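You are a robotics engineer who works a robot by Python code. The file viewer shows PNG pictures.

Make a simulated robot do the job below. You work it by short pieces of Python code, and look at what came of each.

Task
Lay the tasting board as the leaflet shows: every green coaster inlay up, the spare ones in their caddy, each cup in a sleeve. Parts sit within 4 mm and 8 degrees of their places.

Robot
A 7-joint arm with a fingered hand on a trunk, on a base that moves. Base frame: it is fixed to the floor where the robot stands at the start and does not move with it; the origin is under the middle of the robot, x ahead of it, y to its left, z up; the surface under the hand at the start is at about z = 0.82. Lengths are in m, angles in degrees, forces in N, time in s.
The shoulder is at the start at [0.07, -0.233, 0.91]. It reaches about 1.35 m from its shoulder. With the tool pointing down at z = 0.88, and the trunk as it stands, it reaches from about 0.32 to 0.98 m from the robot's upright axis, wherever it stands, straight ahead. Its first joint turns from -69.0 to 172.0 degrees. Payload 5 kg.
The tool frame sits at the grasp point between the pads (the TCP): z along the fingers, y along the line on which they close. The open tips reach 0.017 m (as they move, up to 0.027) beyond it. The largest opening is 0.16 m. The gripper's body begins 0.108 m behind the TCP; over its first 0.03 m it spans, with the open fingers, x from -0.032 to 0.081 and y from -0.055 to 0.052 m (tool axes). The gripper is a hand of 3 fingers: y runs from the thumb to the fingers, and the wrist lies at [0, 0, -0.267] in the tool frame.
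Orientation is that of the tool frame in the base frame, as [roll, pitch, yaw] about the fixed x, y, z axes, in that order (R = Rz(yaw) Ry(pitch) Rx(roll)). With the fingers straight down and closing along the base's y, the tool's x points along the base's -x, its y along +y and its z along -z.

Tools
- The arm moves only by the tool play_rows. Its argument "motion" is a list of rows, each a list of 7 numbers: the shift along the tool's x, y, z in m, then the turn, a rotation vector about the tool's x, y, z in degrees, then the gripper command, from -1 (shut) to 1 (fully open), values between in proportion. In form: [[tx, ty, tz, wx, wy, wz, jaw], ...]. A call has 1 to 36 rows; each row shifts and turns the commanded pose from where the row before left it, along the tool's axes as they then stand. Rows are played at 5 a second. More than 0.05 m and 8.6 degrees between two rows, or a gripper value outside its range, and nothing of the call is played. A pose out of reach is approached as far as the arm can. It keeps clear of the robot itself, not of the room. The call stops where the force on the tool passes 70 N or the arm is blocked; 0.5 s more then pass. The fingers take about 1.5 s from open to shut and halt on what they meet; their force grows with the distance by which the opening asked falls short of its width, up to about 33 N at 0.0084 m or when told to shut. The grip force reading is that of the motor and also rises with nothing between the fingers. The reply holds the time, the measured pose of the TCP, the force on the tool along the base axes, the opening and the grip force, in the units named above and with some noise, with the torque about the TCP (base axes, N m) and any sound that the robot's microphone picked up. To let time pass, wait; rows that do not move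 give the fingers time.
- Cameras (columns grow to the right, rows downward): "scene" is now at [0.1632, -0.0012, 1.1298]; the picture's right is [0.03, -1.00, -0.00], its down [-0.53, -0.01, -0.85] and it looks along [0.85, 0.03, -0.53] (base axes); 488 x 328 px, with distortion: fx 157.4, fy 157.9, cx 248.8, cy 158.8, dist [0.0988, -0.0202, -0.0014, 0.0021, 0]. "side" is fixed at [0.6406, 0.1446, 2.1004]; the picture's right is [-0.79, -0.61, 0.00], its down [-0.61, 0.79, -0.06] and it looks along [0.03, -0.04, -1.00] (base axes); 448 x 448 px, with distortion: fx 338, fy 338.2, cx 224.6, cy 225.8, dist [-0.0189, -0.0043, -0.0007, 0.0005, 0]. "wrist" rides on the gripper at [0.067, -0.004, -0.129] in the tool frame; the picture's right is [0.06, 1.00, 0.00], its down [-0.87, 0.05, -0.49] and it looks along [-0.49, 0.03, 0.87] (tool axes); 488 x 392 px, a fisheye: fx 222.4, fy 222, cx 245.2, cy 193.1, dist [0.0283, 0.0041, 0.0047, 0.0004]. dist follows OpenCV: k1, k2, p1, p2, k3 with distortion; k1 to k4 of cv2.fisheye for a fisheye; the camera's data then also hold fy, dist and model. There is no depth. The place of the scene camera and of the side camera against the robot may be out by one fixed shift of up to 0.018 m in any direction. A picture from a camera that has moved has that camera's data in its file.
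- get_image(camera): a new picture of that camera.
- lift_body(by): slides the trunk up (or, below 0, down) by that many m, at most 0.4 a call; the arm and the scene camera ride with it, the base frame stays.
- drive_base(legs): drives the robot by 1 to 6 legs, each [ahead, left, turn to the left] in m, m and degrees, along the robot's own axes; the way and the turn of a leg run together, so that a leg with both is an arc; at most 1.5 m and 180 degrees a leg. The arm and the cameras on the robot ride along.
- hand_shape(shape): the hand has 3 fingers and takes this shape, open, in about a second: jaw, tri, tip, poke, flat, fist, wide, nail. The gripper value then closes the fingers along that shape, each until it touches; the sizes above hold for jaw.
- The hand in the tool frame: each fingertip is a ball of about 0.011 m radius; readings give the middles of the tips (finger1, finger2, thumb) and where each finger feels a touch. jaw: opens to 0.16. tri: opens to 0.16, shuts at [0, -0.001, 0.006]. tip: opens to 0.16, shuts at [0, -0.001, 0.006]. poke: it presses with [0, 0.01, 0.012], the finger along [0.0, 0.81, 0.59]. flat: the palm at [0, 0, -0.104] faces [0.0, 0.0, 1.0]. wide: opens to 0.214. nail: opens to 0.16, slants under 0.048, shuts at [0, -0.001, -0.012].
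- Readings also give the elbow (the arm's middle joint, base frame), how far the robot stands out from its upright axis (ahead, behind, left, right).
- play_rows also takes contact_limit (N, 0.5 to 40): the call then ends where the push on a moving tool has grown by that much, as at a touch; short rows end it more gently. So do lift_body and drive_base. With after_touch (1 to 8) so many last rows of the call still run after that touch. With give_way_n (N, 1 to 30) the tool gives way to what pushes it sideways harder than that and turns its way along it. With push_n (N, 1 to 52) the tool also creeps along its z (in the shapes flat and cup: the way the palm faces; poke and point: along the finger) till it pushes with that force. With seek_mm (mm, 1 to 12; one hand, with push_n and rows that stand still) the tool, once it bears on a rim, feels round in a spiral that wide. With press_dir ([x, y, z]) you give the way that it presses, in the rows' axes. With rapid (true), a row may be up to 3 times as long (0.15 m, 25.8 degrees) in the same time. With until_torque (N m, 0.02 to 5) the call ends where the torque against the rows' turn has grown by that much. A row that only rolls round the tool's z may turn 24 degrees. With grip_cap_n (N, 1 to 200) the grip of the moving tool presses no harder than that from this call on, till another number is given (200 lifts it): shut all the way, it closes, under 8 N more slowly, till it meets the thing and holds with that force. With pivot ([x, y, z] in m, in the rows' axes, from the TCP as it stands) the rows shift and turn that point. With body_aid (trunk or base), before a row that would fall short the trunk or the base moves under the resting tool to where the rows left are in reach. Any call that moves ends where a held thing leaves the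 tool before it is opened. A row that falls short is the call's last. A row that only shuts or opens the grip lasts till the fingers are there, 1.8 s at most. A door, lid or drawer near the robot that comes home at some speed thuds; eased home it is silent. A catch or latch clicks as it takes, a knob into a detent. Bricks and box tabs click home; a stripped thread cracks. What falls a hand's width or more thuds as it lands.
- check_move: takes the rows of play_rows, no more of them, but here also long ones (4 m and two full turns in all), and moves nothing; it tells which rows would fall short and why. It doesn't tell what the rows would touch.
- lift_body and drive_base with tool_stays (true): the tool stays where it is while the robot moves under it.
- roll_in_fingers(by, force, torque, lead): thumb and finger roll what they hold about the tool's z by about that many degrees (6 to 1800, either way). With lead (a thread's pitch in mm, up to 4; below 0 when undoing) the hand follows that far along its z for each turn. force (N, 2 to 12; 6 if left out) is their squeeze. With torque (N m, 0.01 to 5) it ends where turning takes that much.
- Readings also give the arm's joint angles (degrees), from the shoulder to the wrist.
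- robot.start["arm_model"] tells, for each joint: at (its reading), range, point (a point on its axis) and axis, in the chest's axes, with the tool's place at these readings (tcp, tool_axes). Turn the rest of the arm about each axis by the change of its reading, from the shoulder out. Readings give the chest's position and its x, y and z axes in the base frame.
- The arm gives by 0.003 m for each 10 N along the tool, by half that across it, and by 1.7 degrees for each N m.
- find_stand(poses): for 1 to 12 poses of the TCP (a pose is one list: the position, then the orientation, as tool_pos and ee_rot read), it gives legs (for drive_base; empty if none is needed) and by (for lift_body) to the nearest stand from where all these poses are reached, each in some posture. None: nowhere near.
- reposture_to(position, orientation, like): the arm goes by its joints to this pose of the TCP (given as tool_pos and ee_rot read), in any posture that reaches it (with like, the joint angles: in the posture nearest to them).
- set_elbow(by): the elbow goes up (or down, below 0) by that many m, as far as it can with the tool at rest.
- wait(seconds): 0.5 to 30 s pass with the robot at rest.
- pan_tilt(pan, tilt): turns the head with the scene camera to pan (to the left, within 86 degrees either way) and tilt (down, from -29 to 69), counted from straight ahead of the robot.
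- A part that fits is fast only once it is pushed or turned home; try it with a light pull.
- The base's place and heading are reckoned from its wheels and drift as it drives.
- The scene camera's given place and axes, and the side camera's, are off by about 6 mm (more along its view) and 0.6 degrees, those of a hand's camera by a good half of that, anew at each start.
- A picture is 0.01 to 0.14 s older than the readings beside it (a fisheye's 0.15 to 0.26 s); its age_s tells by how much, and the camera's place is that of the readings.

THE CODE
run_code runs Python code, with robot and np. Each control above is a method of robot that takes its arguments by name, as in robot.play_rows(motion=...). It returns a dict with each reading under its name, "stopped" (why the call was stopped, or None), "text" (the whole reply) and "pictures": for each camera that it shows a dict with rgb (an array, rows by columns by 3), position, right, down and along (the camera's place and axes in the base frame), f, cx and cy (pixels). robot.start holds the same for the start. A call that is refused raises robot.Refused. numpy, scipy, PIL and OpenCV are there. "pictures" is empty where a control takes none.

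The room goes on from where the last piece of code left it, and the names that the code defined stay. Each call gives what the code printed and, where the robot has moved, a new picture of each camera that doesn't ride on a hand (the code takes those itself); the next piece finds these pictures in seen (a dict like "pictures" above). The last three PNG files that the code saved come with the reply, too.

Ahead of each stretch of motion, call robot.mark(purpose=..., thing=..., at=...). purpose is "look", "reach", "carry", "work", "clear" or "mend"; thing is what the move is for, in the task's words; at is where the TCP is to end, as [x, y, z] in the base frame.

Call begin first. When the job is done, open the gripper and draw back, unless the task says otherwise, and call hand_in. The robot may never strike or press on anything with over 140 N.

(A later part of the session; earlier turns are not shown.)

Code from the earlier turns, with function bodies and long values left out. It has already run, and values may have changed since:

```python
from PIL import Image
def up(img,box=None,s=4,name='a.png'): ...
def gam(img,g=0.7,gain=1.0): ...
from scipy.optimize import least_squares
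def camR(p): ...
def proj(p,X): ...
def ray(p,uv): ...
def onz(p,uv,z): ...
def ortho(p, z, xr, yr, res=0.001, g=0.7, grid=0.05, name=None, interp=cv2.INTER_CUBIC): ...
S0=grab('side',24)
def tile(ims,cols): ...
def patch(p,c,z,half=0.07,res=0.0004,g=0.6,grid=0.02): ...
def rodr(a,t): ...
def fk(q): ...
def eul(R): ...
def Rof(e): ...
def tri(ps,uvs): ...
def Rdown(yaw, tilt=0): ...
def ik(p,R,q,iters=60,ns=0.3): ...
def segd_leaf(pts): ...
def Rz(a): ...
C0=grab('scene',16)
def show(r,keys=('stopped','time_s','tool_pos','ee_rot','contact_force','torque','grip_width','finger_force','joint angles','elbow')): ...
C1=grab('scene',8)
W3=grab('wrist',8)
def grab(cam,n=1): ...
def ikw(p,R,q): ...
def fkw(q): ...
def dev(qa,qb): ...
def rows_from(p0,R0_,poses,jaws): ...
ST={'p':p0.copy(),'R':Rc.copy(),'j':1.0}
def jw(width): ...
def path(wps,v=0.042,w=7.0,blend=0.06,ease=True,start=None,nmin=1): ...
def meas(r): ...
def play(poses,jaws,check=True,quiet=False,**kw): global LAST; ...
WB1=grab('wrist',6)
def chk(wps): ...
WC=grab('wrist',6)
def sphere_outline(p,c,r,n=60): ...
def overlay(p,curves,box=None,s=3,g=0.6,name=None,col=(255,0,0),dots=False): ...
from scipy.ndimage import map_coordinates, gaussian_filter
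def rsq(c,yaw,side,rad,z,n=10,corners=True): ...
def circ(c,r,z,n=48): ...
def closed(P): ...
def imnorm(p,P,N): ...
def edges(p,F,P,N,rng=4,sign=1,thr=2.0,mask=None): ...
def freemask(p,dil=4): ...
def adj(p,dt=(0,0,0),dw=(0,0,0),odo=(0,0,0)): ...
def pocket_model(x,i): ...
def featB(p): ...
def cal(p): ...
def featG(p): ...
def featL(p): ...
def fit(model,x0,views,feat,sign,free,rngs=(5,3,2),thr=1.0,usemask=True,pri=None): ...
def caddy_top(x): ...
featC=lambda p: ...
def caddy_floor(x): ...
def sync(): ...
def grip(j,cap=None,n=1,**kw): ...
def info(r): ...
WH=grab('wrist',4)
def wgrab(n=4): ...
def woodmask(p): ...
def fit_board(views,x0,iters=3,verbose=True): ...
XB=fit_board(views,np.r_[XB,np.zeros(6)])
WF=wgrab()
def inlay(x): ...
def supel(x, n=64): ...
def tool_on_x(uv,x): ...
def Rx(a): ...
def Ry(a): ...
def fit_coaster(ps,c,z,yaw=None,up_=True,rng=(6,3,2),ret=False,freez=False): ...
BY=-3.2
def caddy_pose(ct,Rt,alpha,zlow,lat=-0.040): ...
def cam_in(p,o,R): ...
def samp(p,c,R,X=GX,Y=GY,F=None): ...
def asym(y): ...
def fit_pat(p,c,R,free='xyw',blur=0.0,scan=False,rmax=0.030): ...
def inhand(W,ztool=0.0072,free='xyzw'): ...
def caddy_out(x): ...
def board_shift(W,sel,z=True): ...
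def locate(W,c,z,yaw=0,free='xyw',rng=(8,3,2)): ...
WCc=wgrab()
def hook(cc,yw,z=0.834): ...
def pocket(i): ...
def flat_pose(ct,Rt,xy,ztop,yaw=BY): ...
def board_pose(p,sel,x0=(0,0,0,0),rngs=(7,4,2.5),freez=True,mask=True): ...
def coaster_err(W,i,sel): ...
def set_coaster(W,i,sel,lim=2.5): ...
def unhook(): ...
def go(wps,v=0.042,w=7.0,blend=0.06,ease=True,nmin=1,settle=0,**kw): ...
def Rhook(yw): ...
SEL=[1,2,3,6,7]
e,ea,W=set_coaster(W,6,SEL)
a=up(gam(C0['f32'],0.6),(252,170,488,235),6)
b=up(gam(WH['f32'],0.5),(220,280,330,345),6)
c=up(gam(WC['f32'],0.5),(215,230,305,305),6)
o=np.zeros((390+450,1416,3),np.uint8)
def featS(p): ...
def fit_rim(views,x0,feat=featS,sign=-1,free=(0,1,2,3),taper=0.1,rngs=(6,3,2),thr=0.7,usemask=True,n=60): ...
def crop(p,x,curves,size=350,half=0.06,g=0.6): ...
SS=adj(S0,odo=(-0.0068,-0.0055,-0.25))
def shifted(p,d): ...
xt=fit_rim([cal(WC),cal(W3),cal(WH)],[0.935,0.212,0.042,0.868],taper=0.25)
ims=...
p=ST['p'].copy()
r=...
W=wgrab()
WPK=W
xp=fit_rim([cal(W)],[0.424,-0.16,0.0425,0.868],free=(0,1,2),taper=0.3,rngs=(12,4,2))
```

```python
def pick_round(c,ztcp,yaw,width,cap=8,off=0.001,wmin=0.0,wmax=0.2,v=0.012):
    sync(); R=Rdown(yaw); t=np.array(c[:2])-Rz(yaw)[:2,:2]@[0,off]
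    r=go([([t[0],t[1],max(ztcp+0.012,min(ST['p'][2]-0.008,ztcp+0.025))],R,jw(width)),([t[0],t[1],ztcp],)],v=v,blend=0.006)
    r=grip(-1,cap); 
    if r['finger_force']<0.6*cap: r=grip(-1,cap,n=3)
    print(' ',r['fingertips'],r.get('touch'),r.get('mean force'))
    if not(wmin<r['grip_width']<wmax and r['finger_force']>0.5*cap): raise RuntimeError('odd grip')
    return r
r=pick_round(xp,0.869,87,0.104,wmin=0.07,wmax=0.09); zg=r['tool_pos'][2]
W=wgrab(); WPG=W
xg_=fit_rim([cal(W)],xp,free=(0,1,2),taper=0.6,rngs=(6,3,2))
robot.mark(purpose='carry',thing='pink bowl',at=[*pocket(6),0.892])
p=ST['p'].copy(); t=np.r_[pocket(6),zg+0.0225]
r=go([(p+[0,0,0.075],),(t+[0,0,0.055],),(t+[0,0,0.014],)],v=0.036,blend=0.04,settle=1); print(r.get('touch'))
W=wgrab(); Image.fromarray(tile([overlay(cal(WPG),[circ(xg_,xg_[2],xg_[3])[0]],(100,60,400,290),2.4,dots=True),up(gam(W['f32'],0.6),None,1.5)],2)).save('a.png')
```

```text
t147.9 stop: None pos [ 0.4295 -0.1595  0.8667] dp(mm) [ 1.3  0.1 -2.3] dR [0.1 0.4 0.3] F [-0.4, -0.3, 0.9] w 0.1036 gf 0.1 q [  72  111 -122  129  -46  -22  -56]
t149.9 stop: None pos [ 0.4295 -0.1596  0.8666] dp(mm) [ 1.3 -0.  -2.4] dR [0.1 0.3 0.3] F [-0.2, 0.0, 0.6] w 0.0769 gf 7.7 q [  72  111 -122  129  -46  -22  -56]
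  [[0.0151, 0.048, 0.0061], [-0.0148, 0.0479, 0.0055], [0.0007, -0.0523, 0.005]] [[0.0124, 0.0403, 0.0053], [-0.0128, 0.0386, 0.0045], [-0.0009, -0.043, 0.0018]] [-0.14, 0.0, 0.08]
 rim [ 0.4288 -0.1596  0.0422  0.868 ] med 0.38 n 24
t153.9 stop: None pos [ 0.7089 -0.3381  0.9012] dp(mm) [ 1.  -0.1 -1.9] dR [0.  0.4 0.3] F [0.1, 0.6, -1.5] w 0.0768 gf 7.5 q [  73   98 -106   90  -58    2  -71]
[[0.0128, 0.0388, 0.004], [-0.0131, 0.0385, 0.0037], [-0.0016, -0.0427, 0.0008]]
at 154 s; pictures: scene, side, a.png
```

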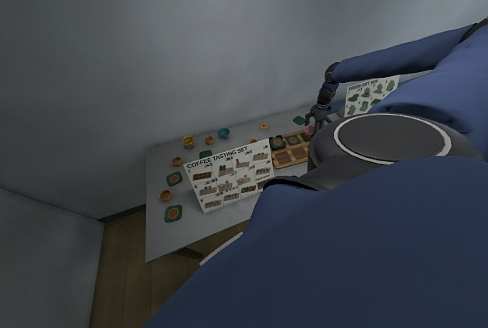

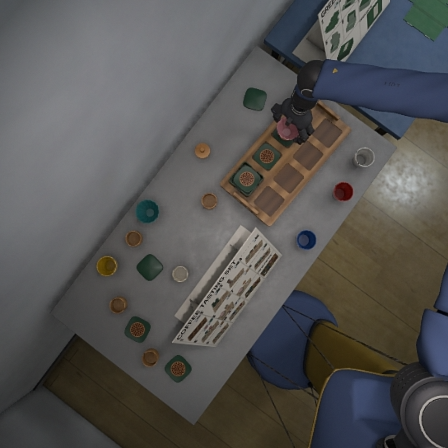

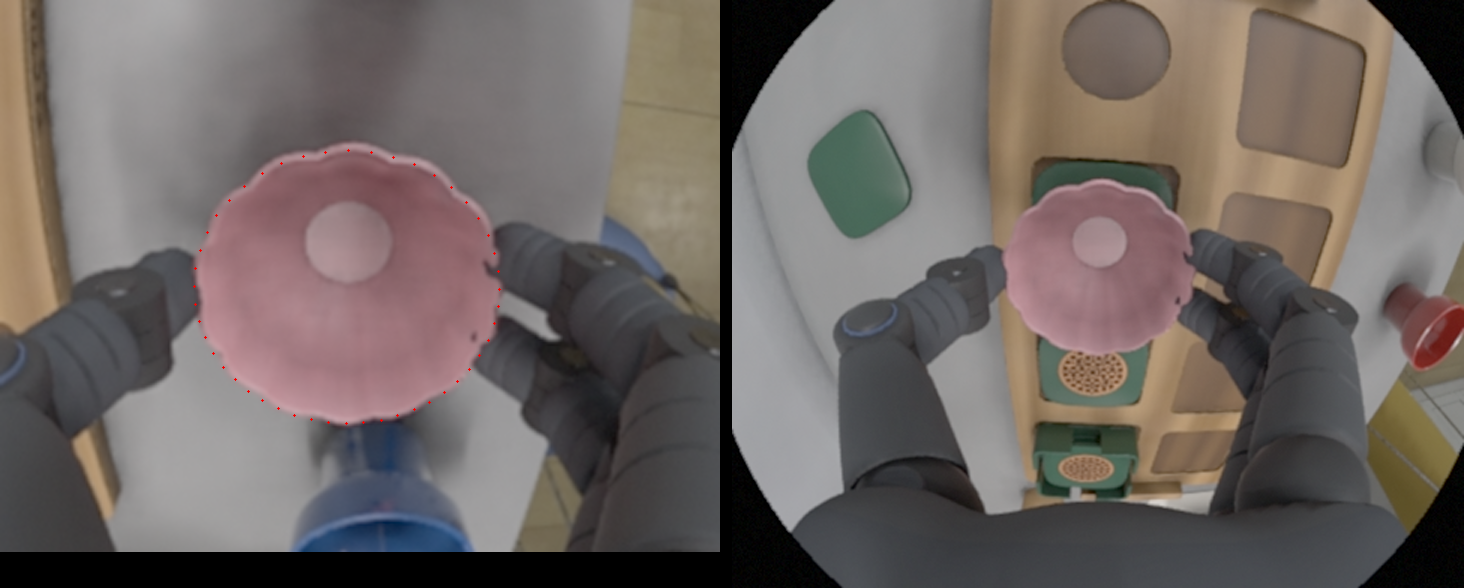

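```python
def ring(p,x0,feat=featL,sign=-1,free=(0,1,2),rngs=(6,3,2)):
    x,q=fit(lambda x:circ(x,x[2],x[3],40),x0,[p],feat,sign,free,rngs=rngs,usemask=False,thr=0.5); print(' ring',x,q); return x
a=ring(cal(WPK),[0.4272,-0.1595,0.015,0.824]); a=ring(cal(WPG),[0.4288,-0.1596,0.015,0.824])
pm,Rm=W['tool']; dz=pm[2]-zg
SEL=[1,2,3,6,7]; v,TB=board_pose(cal(W),SEL); t=TB(np.r_[pocket(6),0.8425])+[0.0003,0.0005,0]
xb=ring(cal(W),[pm[0],pm[1],0.015,0.824+dz]); xr=fit_rim([cal(W)],[pm[0],pm[1],0.0422,0.868+dz],feat=featL,sign=-1,free=(0,1,2),taper=0.6)
print('target',t,'floor off',(xb[:2]-t[:2])*1e3,'rim off',(xr[:2]-t[:2])*1e3)
overlay(cal(W),[circ(xr,xr[2],xr[3])[0],circ(xb,xb[2],xb[3])[0]]+[TB(pocket_model(XB,i)[0]) for i in SEL],(130,0,450,260),4,name='a.png',dots=True);
```

```text
ring [ 0.4272 -0.1596  0.0149  0.824 ] (0.04, 40)
 ring [ 0.4284 -0.1605  0.0148  0.824 ] (0.11, 40)
 board dx,dy,dyaw,dz [ 0.95  0.52 -0.02 -0.81] med 0.21 82
 ring [ 0.7102 -0.3379  0.0148  0.8586] (0.09, 40)
 rim [ 0.7096 -0.3383  0.0424  0.9026] med 0.62 n 43
target [ 0.7092 -0.337   0.8417] floor off [ 1.0465 -0.8708] rim off [ 0.4131 -1.3072]
at 154 s; pictures: a.png
```

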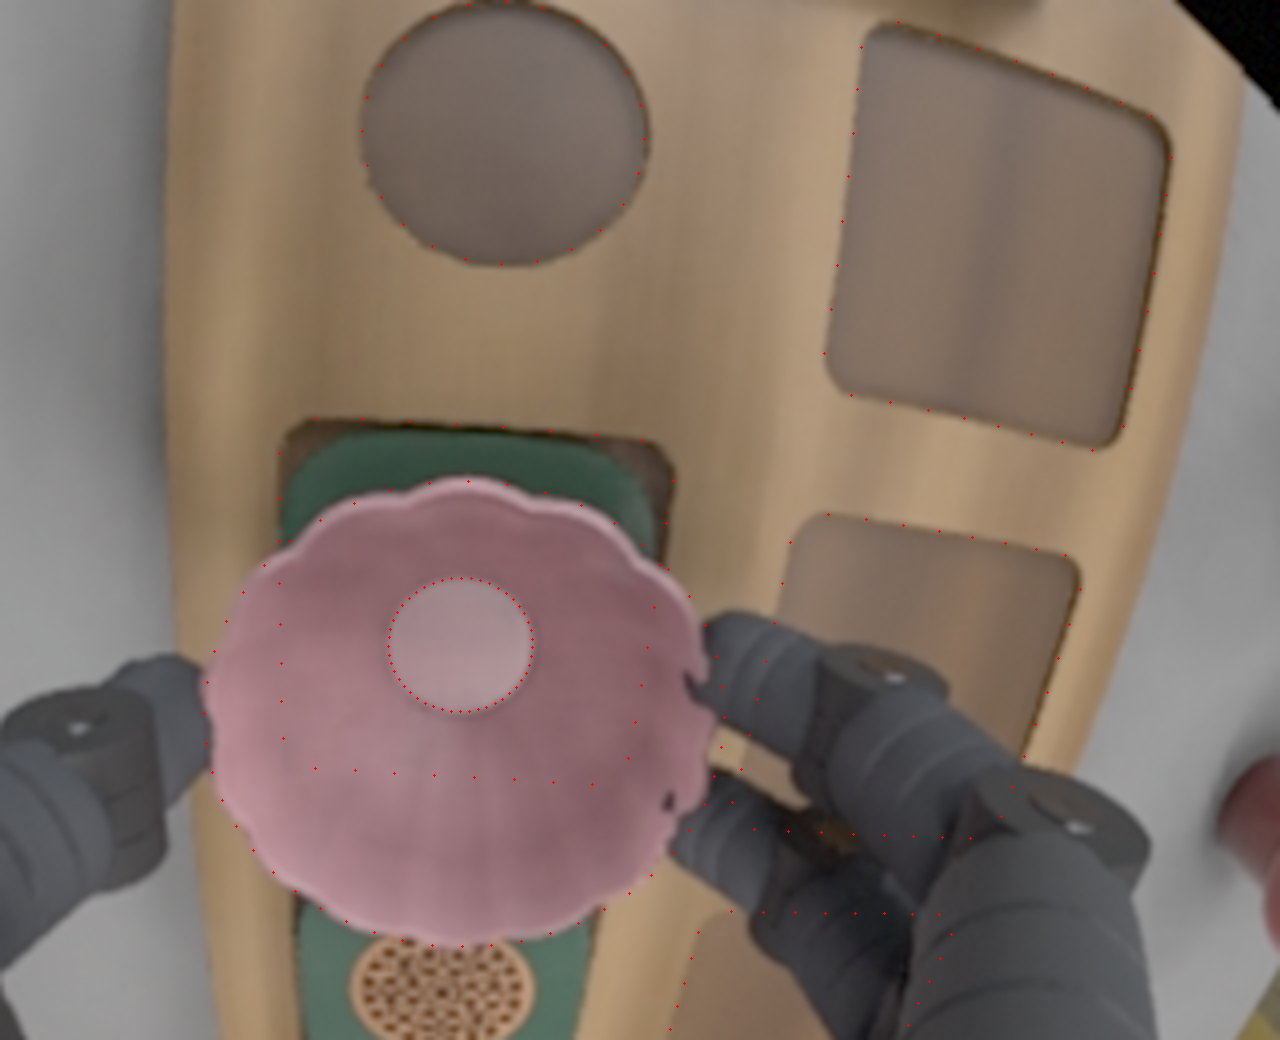

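```python
def scallop(p,x,feat=featL,sign=-1):
    P,N=circ(x,x[2],x[3],240); e,n,ok=edges(p,feat(p),P,N,4,sign,0.5,freemask(p)); Q=onz(p,e,x[3]); r_=np.hypot(*(Q[:,:2]-x[:2]).T); th=np.arctan2(*(Q[:,:2]-x[:2]).T[::-1])-np.radians(BY)
    out=[]
    for k in range(8,21):
        A=np.c_[np.cos(k*th),np.sin(k*th),np.ones_like(th),np.cos(th),np.sin(th),np.cos(2*th),np.sin(2*th)][ok]; c=np.linalg.lstsq(A,r_[ok],rcond=None)[0]
        out.append((round(np.hypot(c[0],c[1])*1e3,2),k,round(np.degrees(np.arctan2(c[1],c[0]))/k,1)))
    print(' scallops (amp mm,n,crest deg to board)',sorted(out)[::-1][:3]); return max(out)
scallop(cal(WPK),xp,featS); sc=scallop(cal(W),xr)
def lower(dxy,dyaw=0,depth=0.02,lim=2.5,first=0.006):
    sync(); p=ST['p']+np.r_[dxy,0]; R=Rz(dyaw)@ST['R']
    return go([(p-[0,0,first],R),(p-[0,0,depth],)],v=0.004,blend=0.002,ease=False,contact_limit=lim)
```

```text
scallops (amp mm,n,crest deg to board) [(np.float64(0.66), 14, np.float64(-11.6)), (np.float64(0.34), 12, np.float64(-14.8)), (np.float64(0.27), 16, np.float64(-8.7))]
 scallops (amp mm,n,crest deg to board) [(np.float64(0.6), 14, np.float64(-10.9)), (np.float64(0.26), 16, np.float64(3.7)), (np.float64(0.24), 18, np.float64(0.5))]
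at 154 s; pictures: none, as the robot has not moved
```

```python
r=lower([-0.0009,0.001],5,0.02)
W=wgrab(); pm,Rm=W['tool']; dz=pm[2]-zg; print('bottom z',0.82+dz)
v,TB=board_pose(cal(W),SEL); t=TB(np.r_[pocket(6),0.8425]); xb=ring(cal(W),[pm[0],pm[1],0.015,0.824+dz]); print('off',(xb[:2]-t[:2])*1e3)
if r['stopped'] and np.hypot(*(xb[:2]-t[:2]))<0.0022 and dz<0.025:
    robot.mark(purpose='clear',thing='pink bowl',at=[0.708,-0.338,0.94])
    r=grip(jw(0.104))
    W=wgrab(); v,TB=board_pose(cal(W),SEL); t=TB(np.r_[pocket(6),0.8425]); xb=ring(cal(W),[pm[0],pm[1],0.015,t[2]+0.004]); print('off',(xb[:2]-t[:2])*1e3)
    robot.mark(purpose='reach',thing='teal bowl',at=[0.934,0.212,0.867])
    sync(); p=ST['p'].copy()
    r=go([(p+[0,0,0.075],),([0.85,0.0,0.95],Rdown(35)),([0.93,0.21,0.945],Rdown(0)),([0.9336,0.212,0.905],)],blend=0.05,v=0.046,settle=1)
    W=wgrab(); xt=fit_rim([cal(W)],[0.9336,0.212,0.0422,0.868],free=(0,1,2),taper=0.3,rngs=(10,4,2)); xb=ring(cal(W),[xt[0],xt[1],0.015,0.824]); scallop(cal(W),xt,featS)
    overlay(cal(W),[circ(xt,xt[2],xt[3])[0],circ(xb,xb[2],xb[3])[0]],None,2.5,name='a.png',dots=True)
```

```text
t155.5 stop: stopped in row 6: the force on the tool changed by as much as was asked; the commanded pose now lies on the row's line, as far along as the tool got pos [ 0.7088 -0.3373  0.8873] dp(mm) [ 0.8 -0.2  6.1] dR [ 0.2  0.  -0.3] F [-0.2, -0.1, -0.2] w 0.0759 gf 8.9 q [  71   98 -106   89  -56    3  -75]
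bottom z 0.8406999999999999
 board dx,dy,dyaw,dz [ 1.22 -0.34 -0.04 -1.32] med 0.25 82
 ring [ 0.7095 -0.3381  0.0149  0.8447] (0.06, 40)
off [0.4326 0.3163]
t157.1 stop: None pos [ 0.7089 -0.3376  0.8874] dp(mm) [ 0.1 -0.3  0.1] dR [0. 0. 0.] F [-0.3, -0.4, -0.1] w 0.1034 gf 0.1 q [  71   98 -106   89  -56    3  -75]
 board dx,dy,dyaw,dz [-0.7  -0.29  0.01 -1.62] med 0.25 87
 ring [ 0.7076 -0.3378  0.0149  0.8449] (0.04, 40)
off [0.3709 0.4826]
t161.1 stop: None pos [0.9316 0.2125 0.9042] dp(mm) [-2.   0.5 -0.8] dR [-0.4 -0.2  0.4] F [0.2, -0.5, 0.9] w 0.1032 gf 0.0 q [ 75  53 -93  80 -74  -7  51]
 rim [0.9325 0.2138 0.0413 0.868 ] med 0.49 n 31
 ring [0.9325 0.213  0.0145 0.824 ] (0.1, 40)
 scallops (amp mm,n,crest deg to board) [(np.float64(0.64), 14, np.float64(12.3)), (np.float64(0.43), 15, np.float64(0.5)), (np.float64(0.36), 13, np.float64(-1.8))]
at 161 s; pictures: scene, side, a.png
```

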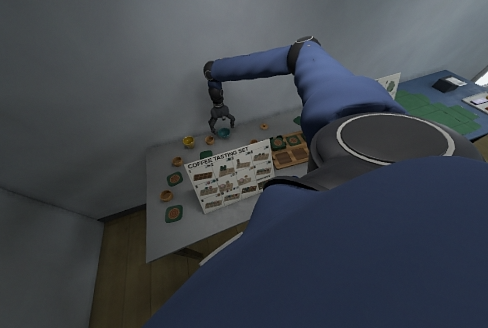

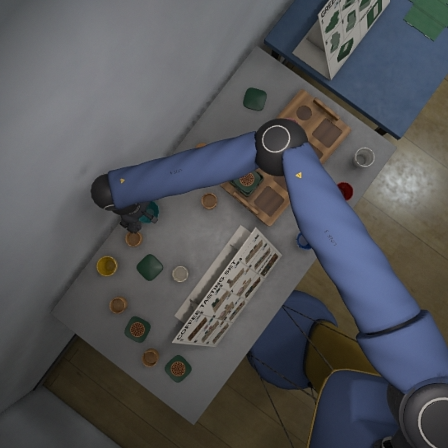

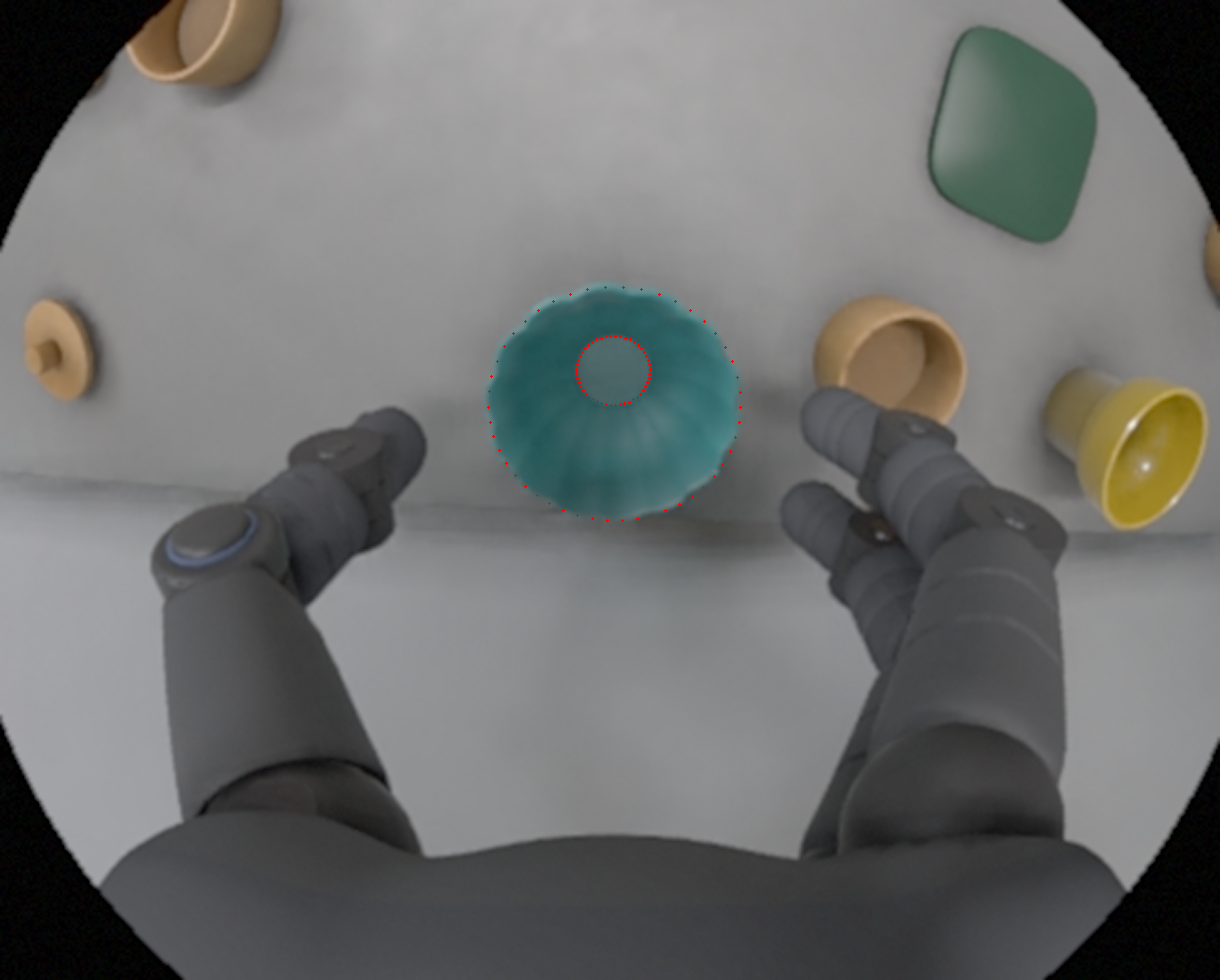

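```python
r=pick_round([0.9333,0.2133],0.8675,0,0.102,wmin=0.07,wmax=0.09); zg=r['tool_pos'][2]
robot.mark(purpose='carry',thing='teal bowl',at=[*pocket(5),0.89])
p=ST['p'].copy(); t=np.r_[pocket(5),zg+0.0215]+[-0.001,0,0]
r=go([(p+[-0.005,0,0.085],),(t+[0.02,0.06,0.075],Rdown(80)),(t+[0,0,0.065],Rdown(84)),(t+[0,0,0.012],)],v=0.036,blend=0.04,settle=2); print(r.get('touch'))
W=wgrab(); pm,Rm=W['tool']; dz=pm[2]-zg
SEL=[0,1,2,3,7]; v,TB=board_pose(cal(W),SEL); t=TB(np.r_[pocket(5),0.8425])
xb=ring(cal(W),[pm[0],pm[1],0.015,0.824+dz]); xr=fit_rim([cal(W)],[pm[0],pm[1],0.0422,0.868+dz],feat=featL,sign=0,free=(0,1,2),taper=0.6)
print('target',t,'floor off',(xb[:2]-t[:2])*1e3,'rim off',(xr[:2]-t[:2])*1e3)
overlay(cal(W),[circ(xr,xr[2],xr[3])[0],circ(xb,xb[2],xb[3])[0]]+[TB(pocket_model(XB,i)[0]) for i in SEL],None,2.7,name='a.png',dots=True);
```

```text
t162.5 stop: None pos [0.9325 0.2134 0.8698] dp(mm) [-0.8  1.1  2.3] dR [ 0.2 -0.  -0.3] F [-0.5, -0.1, -0.4] w 0.1032 gf 0.1 q [ 72  52 -93  78 -71  -7  50]
t164.2 stop: None pos [0.9323 0.2133 0.8695] dp(mm) [-1.  1.  2.] dR [ 0.4  0.1 -0.2] F [-0.3, 0.6, 0.2] w 0.078 gf 8.0 q [ 72  52 -93  78 -71  -7  50]
  [[0.0149, 0.0483, 0.0049], [-0.0144, 0.0478, 0.0052], [-0.0007, -0.0531, 0.0044]] [[0.0146, 0.0388, 0.0039], [-0.0121, 0.0406, 0.0049], [0.0026, -0.0449, 0.0024]] [0.06, -0.03, -0.04]
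t168.8 stop: None pos [ 0.7094 -0.2221  0.903 ] dp(mm) [-3.2  2.3  0. ] dR [ 0.4  0.1 -0.5] F [0.0, 0.8, -1.5] w 0.0768 gf 8.5 q [  72   96 -103  100  -59   -3  -56]
[[0.014, 0.0389, 0.0045], [-0.0117, 0.0398, 0.0041], [0.0024, -0.0443, 0.0019]]
 board dx,dy,dyaw,dz [ 1.16  0.69 -0.18 -0.83] med 0.15 58
 ring [ 0.7113 -0.2216  0.0151  0.8575] (0.05, 40)
 rim [ 0.7113 -0.2212  0.0429  0.9015] med 0.66 n 45
target [ 0.7149 -0.2239  0.8417] floor off [-3.634   2.3374] rim off [-3.6098  2.6932]
at 169 s; pictures: scene, side, a.png
```

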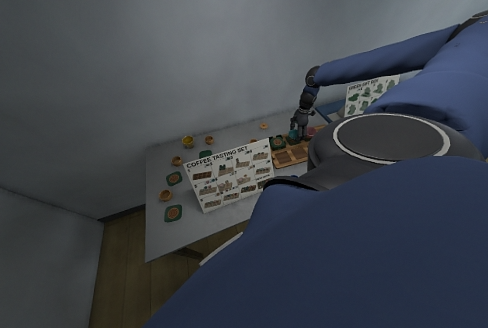

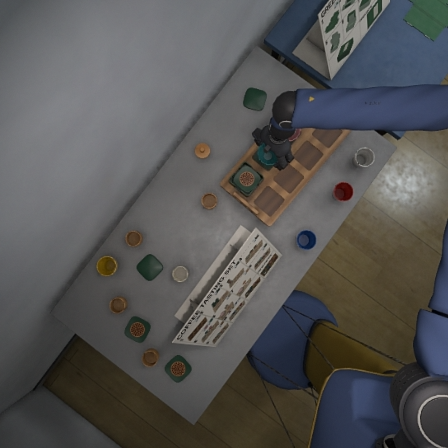

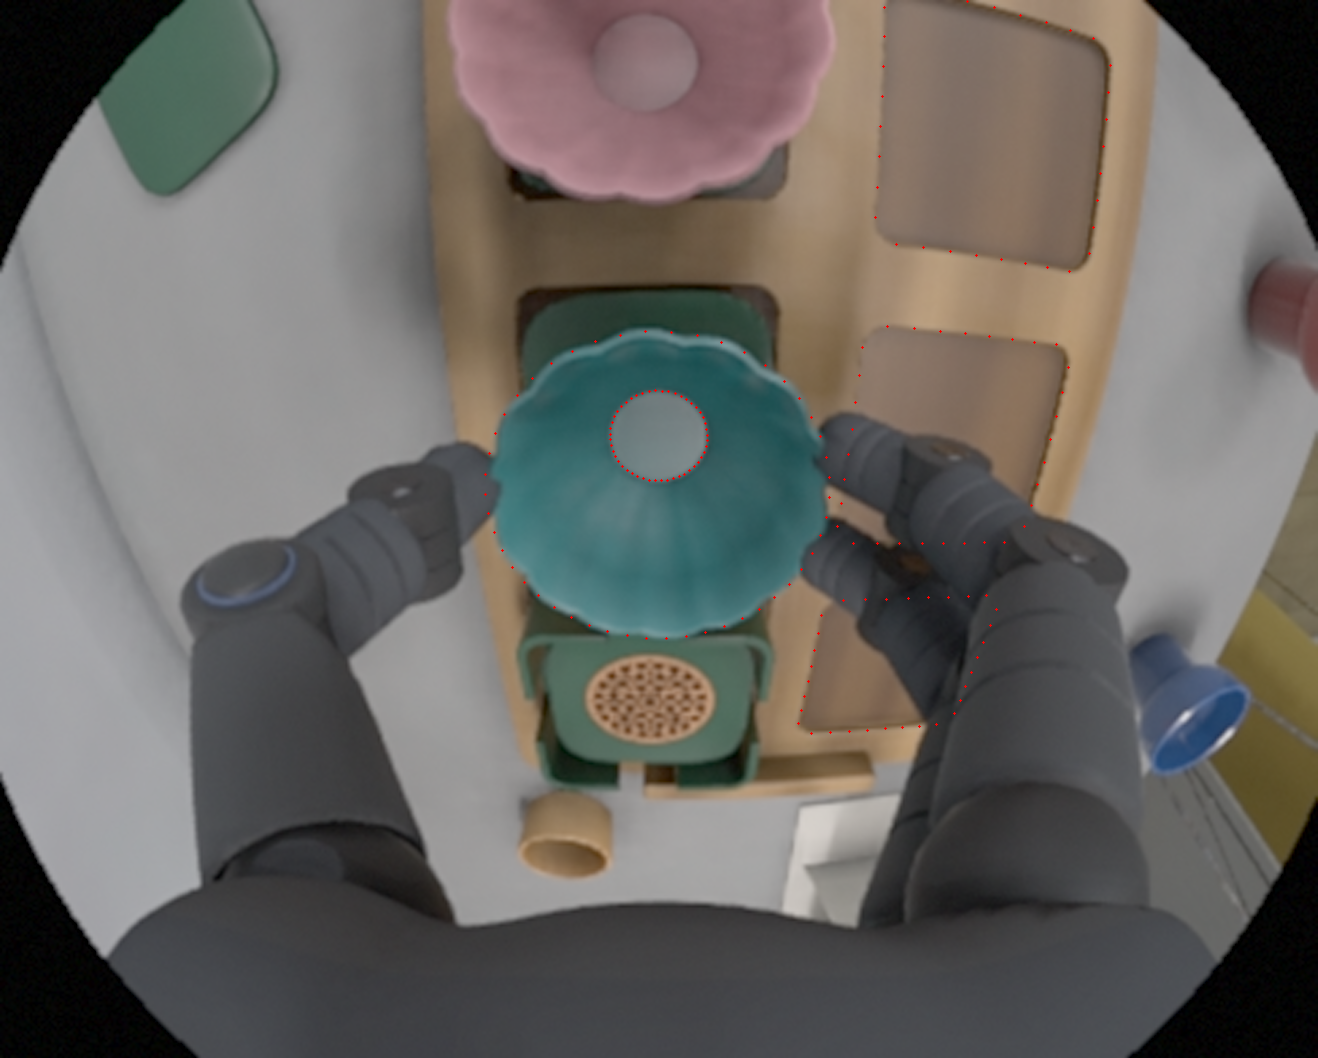

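```python
r=lower([0.0036,-0.0024],0,0.02)
W=wgrab(); pm,Rm=W['tool']; dz=pm[2]-zg; print('bottom z',0.82+dz)
v,TB=board_pose(cal(W),SEL); t=TB(np.r_[pocket(5),0.8425]); xb=ring(cal(W),[pm[0],pm[1],0.015,t[2]+0.004]); print('off',(xb[:2]-t[:2])*1e3)
if r['stopped'] and np.hypot(*(xb[:2]-t[:2]))<0.0022 and dz<0.025:
    robot.mark(purpose='clear',thing='teal bowl',at=[0.713,-0.224,0.94])
    r=grip(jw(0.102))
    W=wgrab(); v,TB=board_pose(cal(W),SEL); t=TB(np.r_[pocket(5),0.8425]); xb=ring(cal(W),[pm[0],pm[1],0.015,t[2]+0.004]); print('off',(xb[:2]-t[:2])*1e3)
def top_ring(views,x0,free=(0,1,2,3),rngs=(6,3,2)):
    # middle line of a light rim: ridge of the brightness
    x=np.array(x0,float); free=list(free)
    for rg in rngs:
        P,N=circ(x,x[2],x[3],48); obs=[]
        for p in views:
            F=gaussian_filter(featL(p),0.7)-gaussian_filter(featL(p),2.5); uv,n=imnorm(p,P,N); s=np.arange(-rg,rg+1e-6,0.25); q=uv[:,None]+s[None,:,None]*n[:,None]
            pr=map_coordinates(F,[q[...,1],q[...,0]],order=1,mode='nearest'); i=pr.argmax(1); ok=(pr.max(1)>1.0)&(i>0)&(i<len(s)-1)&freemask(p)[np.clip(uv[:,1].astype(int),0,391),np.clip(uv[:,0].astype(int),0,487)]&(uv[:,0]>3)&(uv[:,0]<484)&(uv[:,1]>3)
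            obs.append((uv+s[i][:,None]*n,n,ok))
        def res(y):
            xx=x.copy(); xx[free]=y; P,N=circ(xx,xx[2],xx[3],48)
            return np.concatenate([(((proj(p,P)-e)*nn).sum(1))[ok] for p,(e,nn,ok) in zip(views,obs)])
        s=least_squares(res,x[free],loss='cauchy',f_scale=0.5,x_scale='jac'); x[free]=s.x
    print(' top ring',x,'med %.2f n %d'%(np.median(np.abs(s.fun)),len(s.fun))); return x
xj=top_ring([cal(WC),cal(W3),cal(WH)],[0.70,0.323,0.028,0.872])
xl=fit_rim([cal(WF),cal(WB1)],[0.923,-0.095,0.029,0.829],taper=5)
ims=[crop(p,xj,[circ(xj,xj[2],xj[3])[0],circ(xj,0.026,0.82)[0]]) for p in(cal(WC),cal(W3),cal(WB1),cal(WCc))]+[crop(p,xl+[0,0,0,0.015],[circ(xl,xl[2],xl[3])[0],circ(xl,0.0065,0.845)[0]],half=0.045) for p in(cal(WF),cal(WB1),cal(WH),C0)]
Image.fromarray(tile(ims,4)).save('a.png')
```

```text
t170.4 stop: stopped in row 6: the force on the tool changed by as much as was asked; the commanded pose now lies on the row's line, as far along as the tool got pos [ 0.7139 -0.2244  0.8896] dp(mm) [0.9 0.1 6.6] dR [0.  0.1 0.1] F [-0.6, -1.1, -0.9] w 0.0763 gf 7.5 q [  71   95 -103   99  -58   -3  -56]
bottom z 0.8400999999999998
 board dx,dy,dyaw,dz [ 1.66  0.84 -0.15 -0.85] med 0.1 54
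 ring [ 0.7164 -0.2236  0.0151  0.8457] (0.04, 40)
off [1.0091 0.1449]
t172.1 stop: None pos [ 0.7139 -0.2256  0.8906] dp(mm) [ 0.  -1.2  1. ] dR [-0.  -0.1 -0. ] F [0.4, 0.2, -0.5] w 0.0981 gf 0.1 q [  71   95 -103   99  -58   -3  -56]
 board dx,dy,dyaw,dz [-0.05 -0.01 -0.1  -1.79] med 0.12 56
 ring [ 0.7148 -0.2251  0.015   0.8447] (0.09, 40)
off [ 1.1064 -0.5245]
 top ring [0.7018 0.3165 0.0259 0.8715] med 0.25 n 131
 rim [ 0.9215 -0.0947  0.0301  0.8274] med 0.13 n 96
at 172 s; pictures: scene, side, a.png
```

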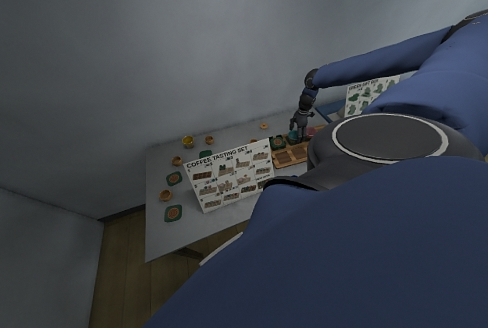

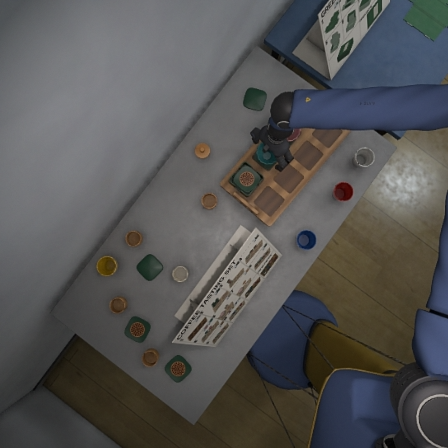

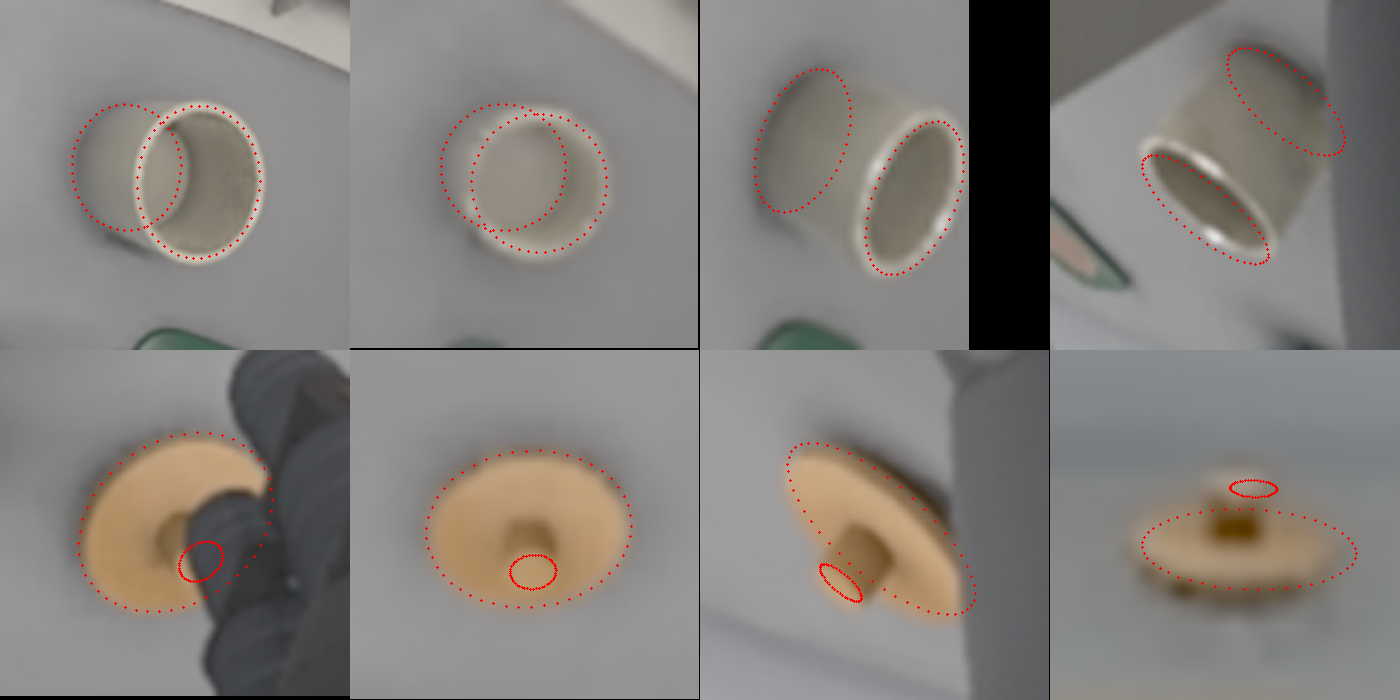

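```python
robot.mark(purpose='reach',thing='jar',at=[0.702,0.3165,0.866])
sync(); p=ST['p'].copy()
r=go([(p+[0,0,0.07],),([0.745,0.05,0.945],Rdown(88),jw(0.078)),([0.706,0.31,0.935],),([0.702,0.3165,0.908],)],blend=0.05,v=0.046,settle=2)
W=wgrab(); xj=top_ring([cal(W)],xj,free=(0,1,2),rngs=(8,3,2))
overlay(cal(W),[circ(xj,xj[2],xj[3])[0]],None,2.5,name='a.png',dots=True);
```

```text
t176.1 stop: None pos [0.701  0.3171 0.9071] dp(mm) [-1.   0.6 -0.9] dR [-0.1  0.   0. ] F [0.5, 1.1, -0.7] w 0.0776 gf 0.0 q [  80   52 -105  112  -71  -15   -5]
 top ring [0.7016 0.3186 0.026  0.8715] med 0.26 n 33
at 176 s; pictures: scene, side, a.png
```

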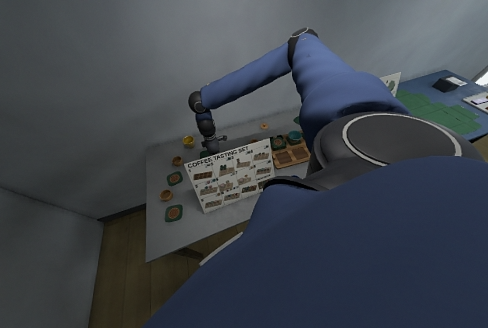

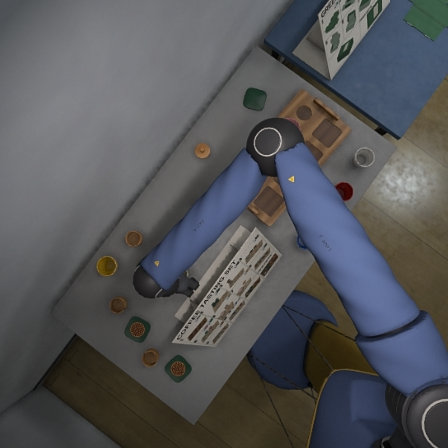

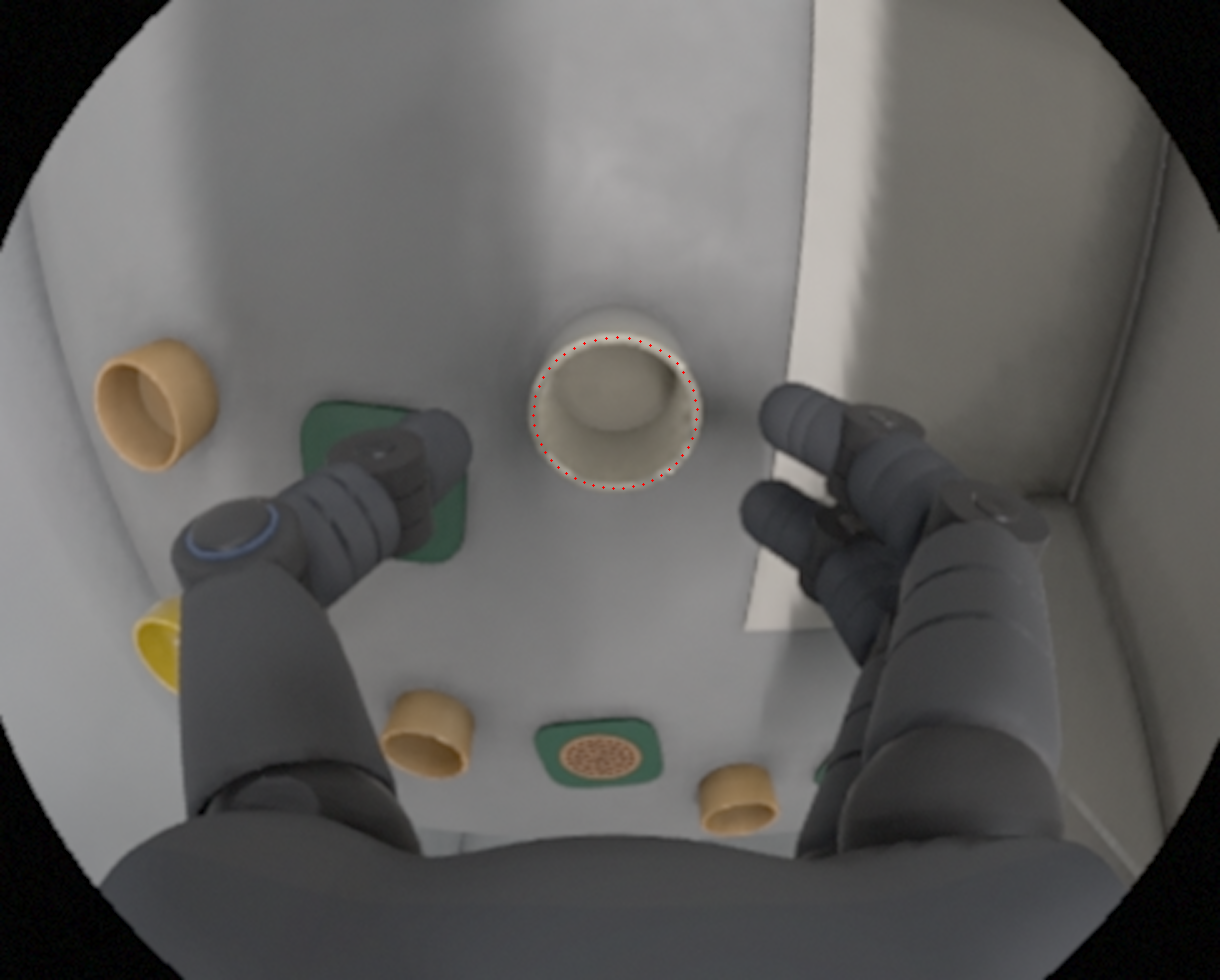

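```python
WJ=W
r=pick_round(xj,0.865,88,0.074,off=0.0015,wmin=0.043,wmax=0.058); zg=r['tool_pos'][2]
robot.mark(purpose='carry',thing='jar',at=[*pocket(7),0.88])
p=ST['p'].copy(); t=np.r_[pocket(7),zg+0.0155]+[0.001,0,0]
r=go([(p+[0.01,-0.01,0.07],),([0.76,0.1,0.965],),(t+[0.01,0.04,0.085],Rdown(87)),(t+[0,0,0.06],),(t+[0,0,0.011],)],v=0.044,blend=0.05,settle=2); print(r.get('touch'))
W=wgrab(); pm,Rm=W['tool']; dz=pm[2]-zg
SEL=[1,2,3,7]; v,TB=board_pose(cal(W),SEL); t=TB(np.r_[pocket(7),0.8375])
xr=top_ring([cal(W)],[pm[0],pm[1],0.026,0.8715+dz],free=(0,1,2)); print('off',(xr[:2]-t[:2])*1e3)
overlay(cal(W),[circ(xr,xr[2],xr[3])[0],circ(xr,0.026,0.82+dz)[0]]+[TB(pocket_model(XB,i)[0]) for i in SEL],None,2.7,name='a.png',dots=True);
```

```text
t177.6 stop: None pos [0.7027 0.3193 0.8645] dp(mm) [-0.4  0.7 -0.5] dR [-0.1  0.1 -0. ] F [0.4, -0.5, -0.4] w 0.0741 gf 0.1 q [  77   51 -106  109  -68  -16   -7]
t179.1 stop: None pos [0.7029 0.3193 0.8645] dp(mm) [-0.2  0.7 -0.5] dR [0.  0.1 0. ] F [-0.7, 0.0, 0.8] w 0.0486 gf 7.7 q [  77   51 -106  109  -68  -16   -7]
  [[0.0148, 0.0362, 0.0063], [-0.0148, 0.0351, 0.0065], [0.0, -0.0362, 0.0058]] [[0.0115, 0.0273, 0.0065], [-0.0133, 0.0275, 0.0061], [0.002, -0.0259, 0.0049]] [0.07, 0.01, -0.02]
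t184.4 stop: None pos [ 0.7036 -0.4432  0.8888] dp(mm) [ 0.9  0.2 -2.2] dR [-0.2 -0.2  0.1] F [-0.3, 0.5, -1.5] w 0.0485 gf 7.8 q [  68   99 -106   79  -54   10  -80]
[[0.011, 0.0273, 0.0068], [-0.0129, 0.0265, 0.0061], [0.0016, -0.0256, 0.0055]]
 board dx,dy,dyaw,dz [ 2.46  0.54 -0.22 -2.07] med 0.18 53
 top ring [ 0.7029 -0.4436  0.0261  0.8958] med 0.40 n 33
off [-0.6095 -0.5638]
at 184 s; pictures: scene, side, a.png
```

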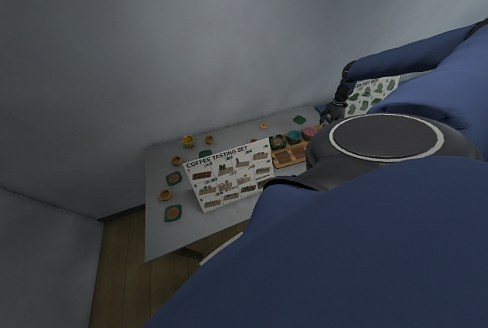

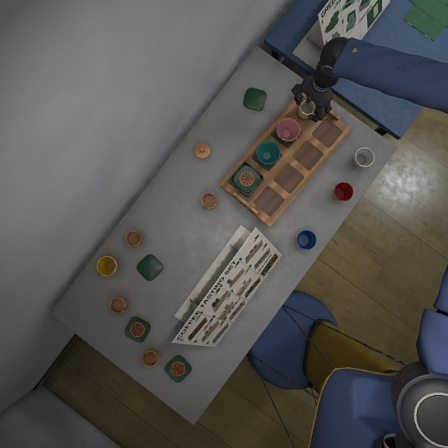

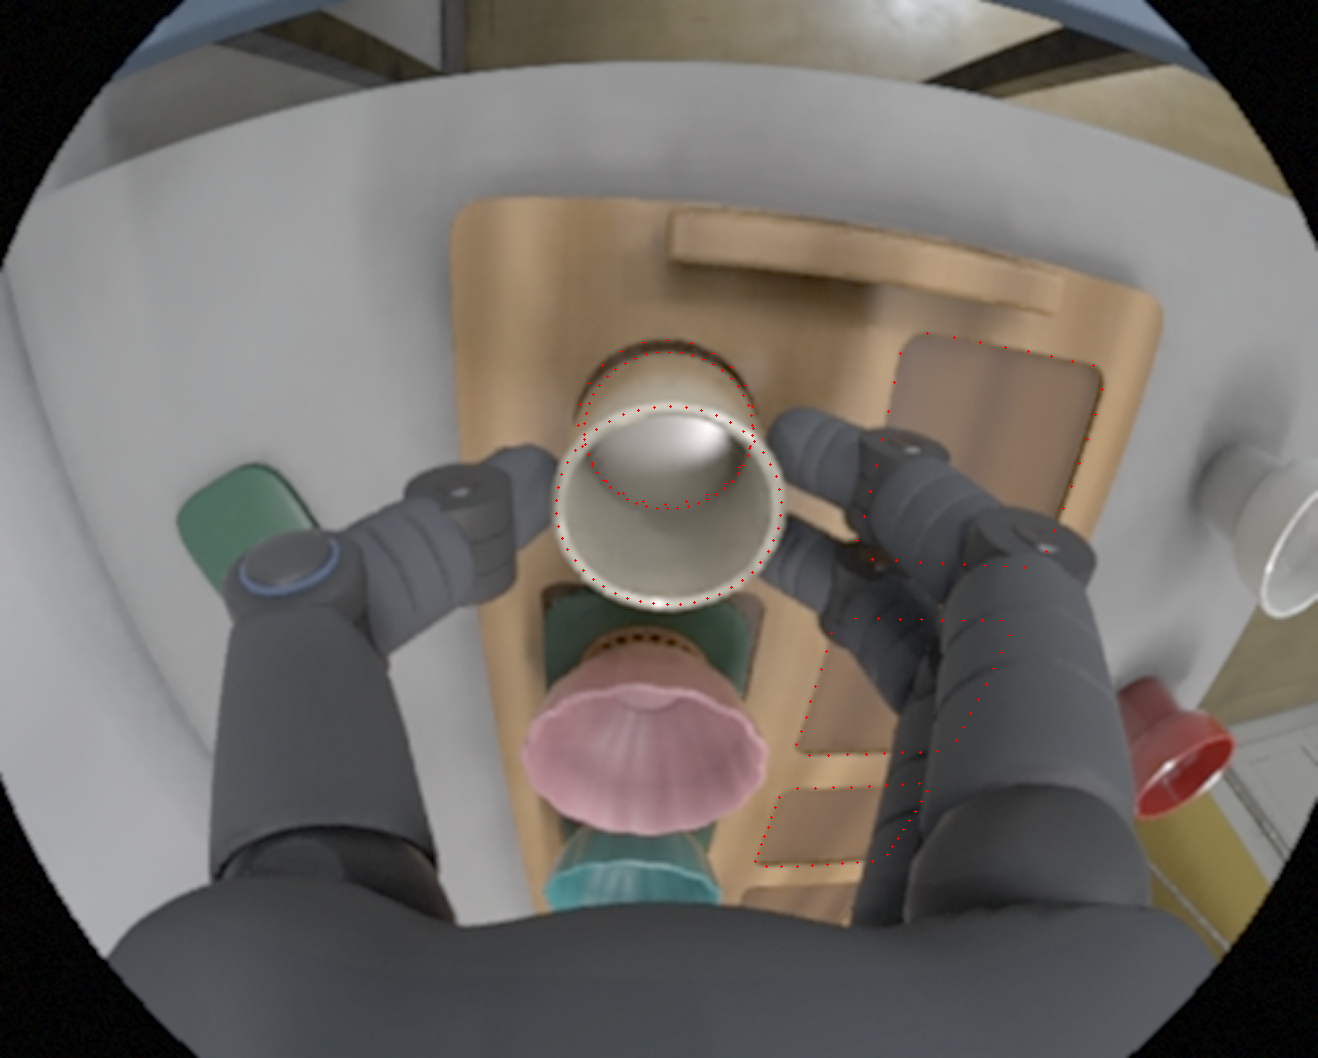

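```python
r=lower([0.0004,0.0005],0,0.016,first=0.004)
W=wgrab(); pm,Rm=W['tool']; dz=pm[2]-zg; print('bottom z',0.82+dz)
v,TB=board_pose(cal(W),SEL); t=TB(np.r_[pocket(7),0.8375]); xr=top_ring([cal(W)],[pm[0],pm[1],0.026,t[2]+0.05],free=(0,1,2)); print('off',(xr[:2]-t[:2])*1e3)
a=up(gam(W['f32'],0.6),(170,100,330,260),4)
if r['stopped'] and np.hypot(*(xr[:2]-t[:2]))<0.0022 and dz<0.018:
    robot.mark(purpose='clear',thing='jar',at=[0.702,-0.443,0.93])
    r=grip(jw(0.072))
    W=wgrab(); v,TB=board_pose(cal(W),SEL); t=TB(np.r_[pocket(7),0.8375]); xr=top_ring([cal(W)],[pm[0],pm[1],0.026,t[2]+0.05],free=(0,1,2)); print('off',(xr[:2]-t[:2])*1e3)
    a=up(gam(W['f32'],0.6),(170,100,330,260),4)
    robot.mark(purpose='reach',thing='lid',at=[0.9215,-0.095,0.849])
    sync(); p=ST['p'].copy()
    r=go([(p+[0,0,0.06],),([0.85,-0.25,0.935],Rdown(70),jw(0.045)),([0.9215,-0.095,0.915],Rdown(60)),([0.9215,-0.095,0.882],)],blend=0.04,v=0.046,settle=2)
    W=wgrab(); xl=fit_rim([cal(W)],[0.9215,-0.0947,0.0295,0.829],free=(0,1,2),taper=5)
    b=overlay(cal(W),[circ(xl,xl[2],xl[3])[0],circ(xl,0.0068,0.845)[0]],(170,100,330,260),4,dots=True); print(r['fingertips'])
    Image.fromarray(tile([a,b],2)).save('a.png')
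```

```text
t185.9 stop: stopped in row 5: the force on the tool changed by as much as was asked; the commanded pose now lies on the row's line, as far along as the tool got pos [ 0.7037 -0.4425  0.879 ] dp(mm) [-0.3  0.2  6.2] dR [-0. -0.  0.] F [-0.9, -0.5, 0.8] w 0.0485 gf 8.7 q [  68   98 -106   78  -52   10  -79]
bottom z 0.8344999999999999
 board dx,dy,dyaw,dz [ 1.21 -0.83 -0.11 -1.59] med 0.18 55
 top ring [ 0.7027 -0.4442  0.026   0.8859] med 0.22 n 34
off [0.0817 0.1552]
t187.1 stop: None pos [ 0.7041 -0.4426  0.8792] dp(mm) [ 0.4 -0.1  0.2] dR [0. 0. 0.] F [-0.1, 0.8, -1.0] w 0.0713 gf 0.0 q [  68   98 -106   78  -52   10  -79]
 board dx,dy,dyaw,dz [ 1.27 -0.8  -0.1  -1.67] med 0.15 60
 top ring [ 0.7031 -0.4442  0.0259  0.8858] med 0.26 n 48
off [0.3565 0.1228]
t190.3 stop: None pos [ 0.9215 -0.0953  0.8822] dp(mm) [ 0.  -0.3  0.2] dR [ 0.5 -0.1  0.1] F [-0.2, 0.4, -0.6] w 0.0466 gf 0.0 q [ 72  72 -95  76 -66   0 -32]
 rim [ 0.9228 -0.0924  0.0297  0.829 ] med 0.16 n 38
[[0.015, 0.0329, 0.006], [-0.0152, 0.0322, 0.0056], [-0.0009, -0.0352, 0.0045]]
at 190 s; pictures: scene, side, a.png
```

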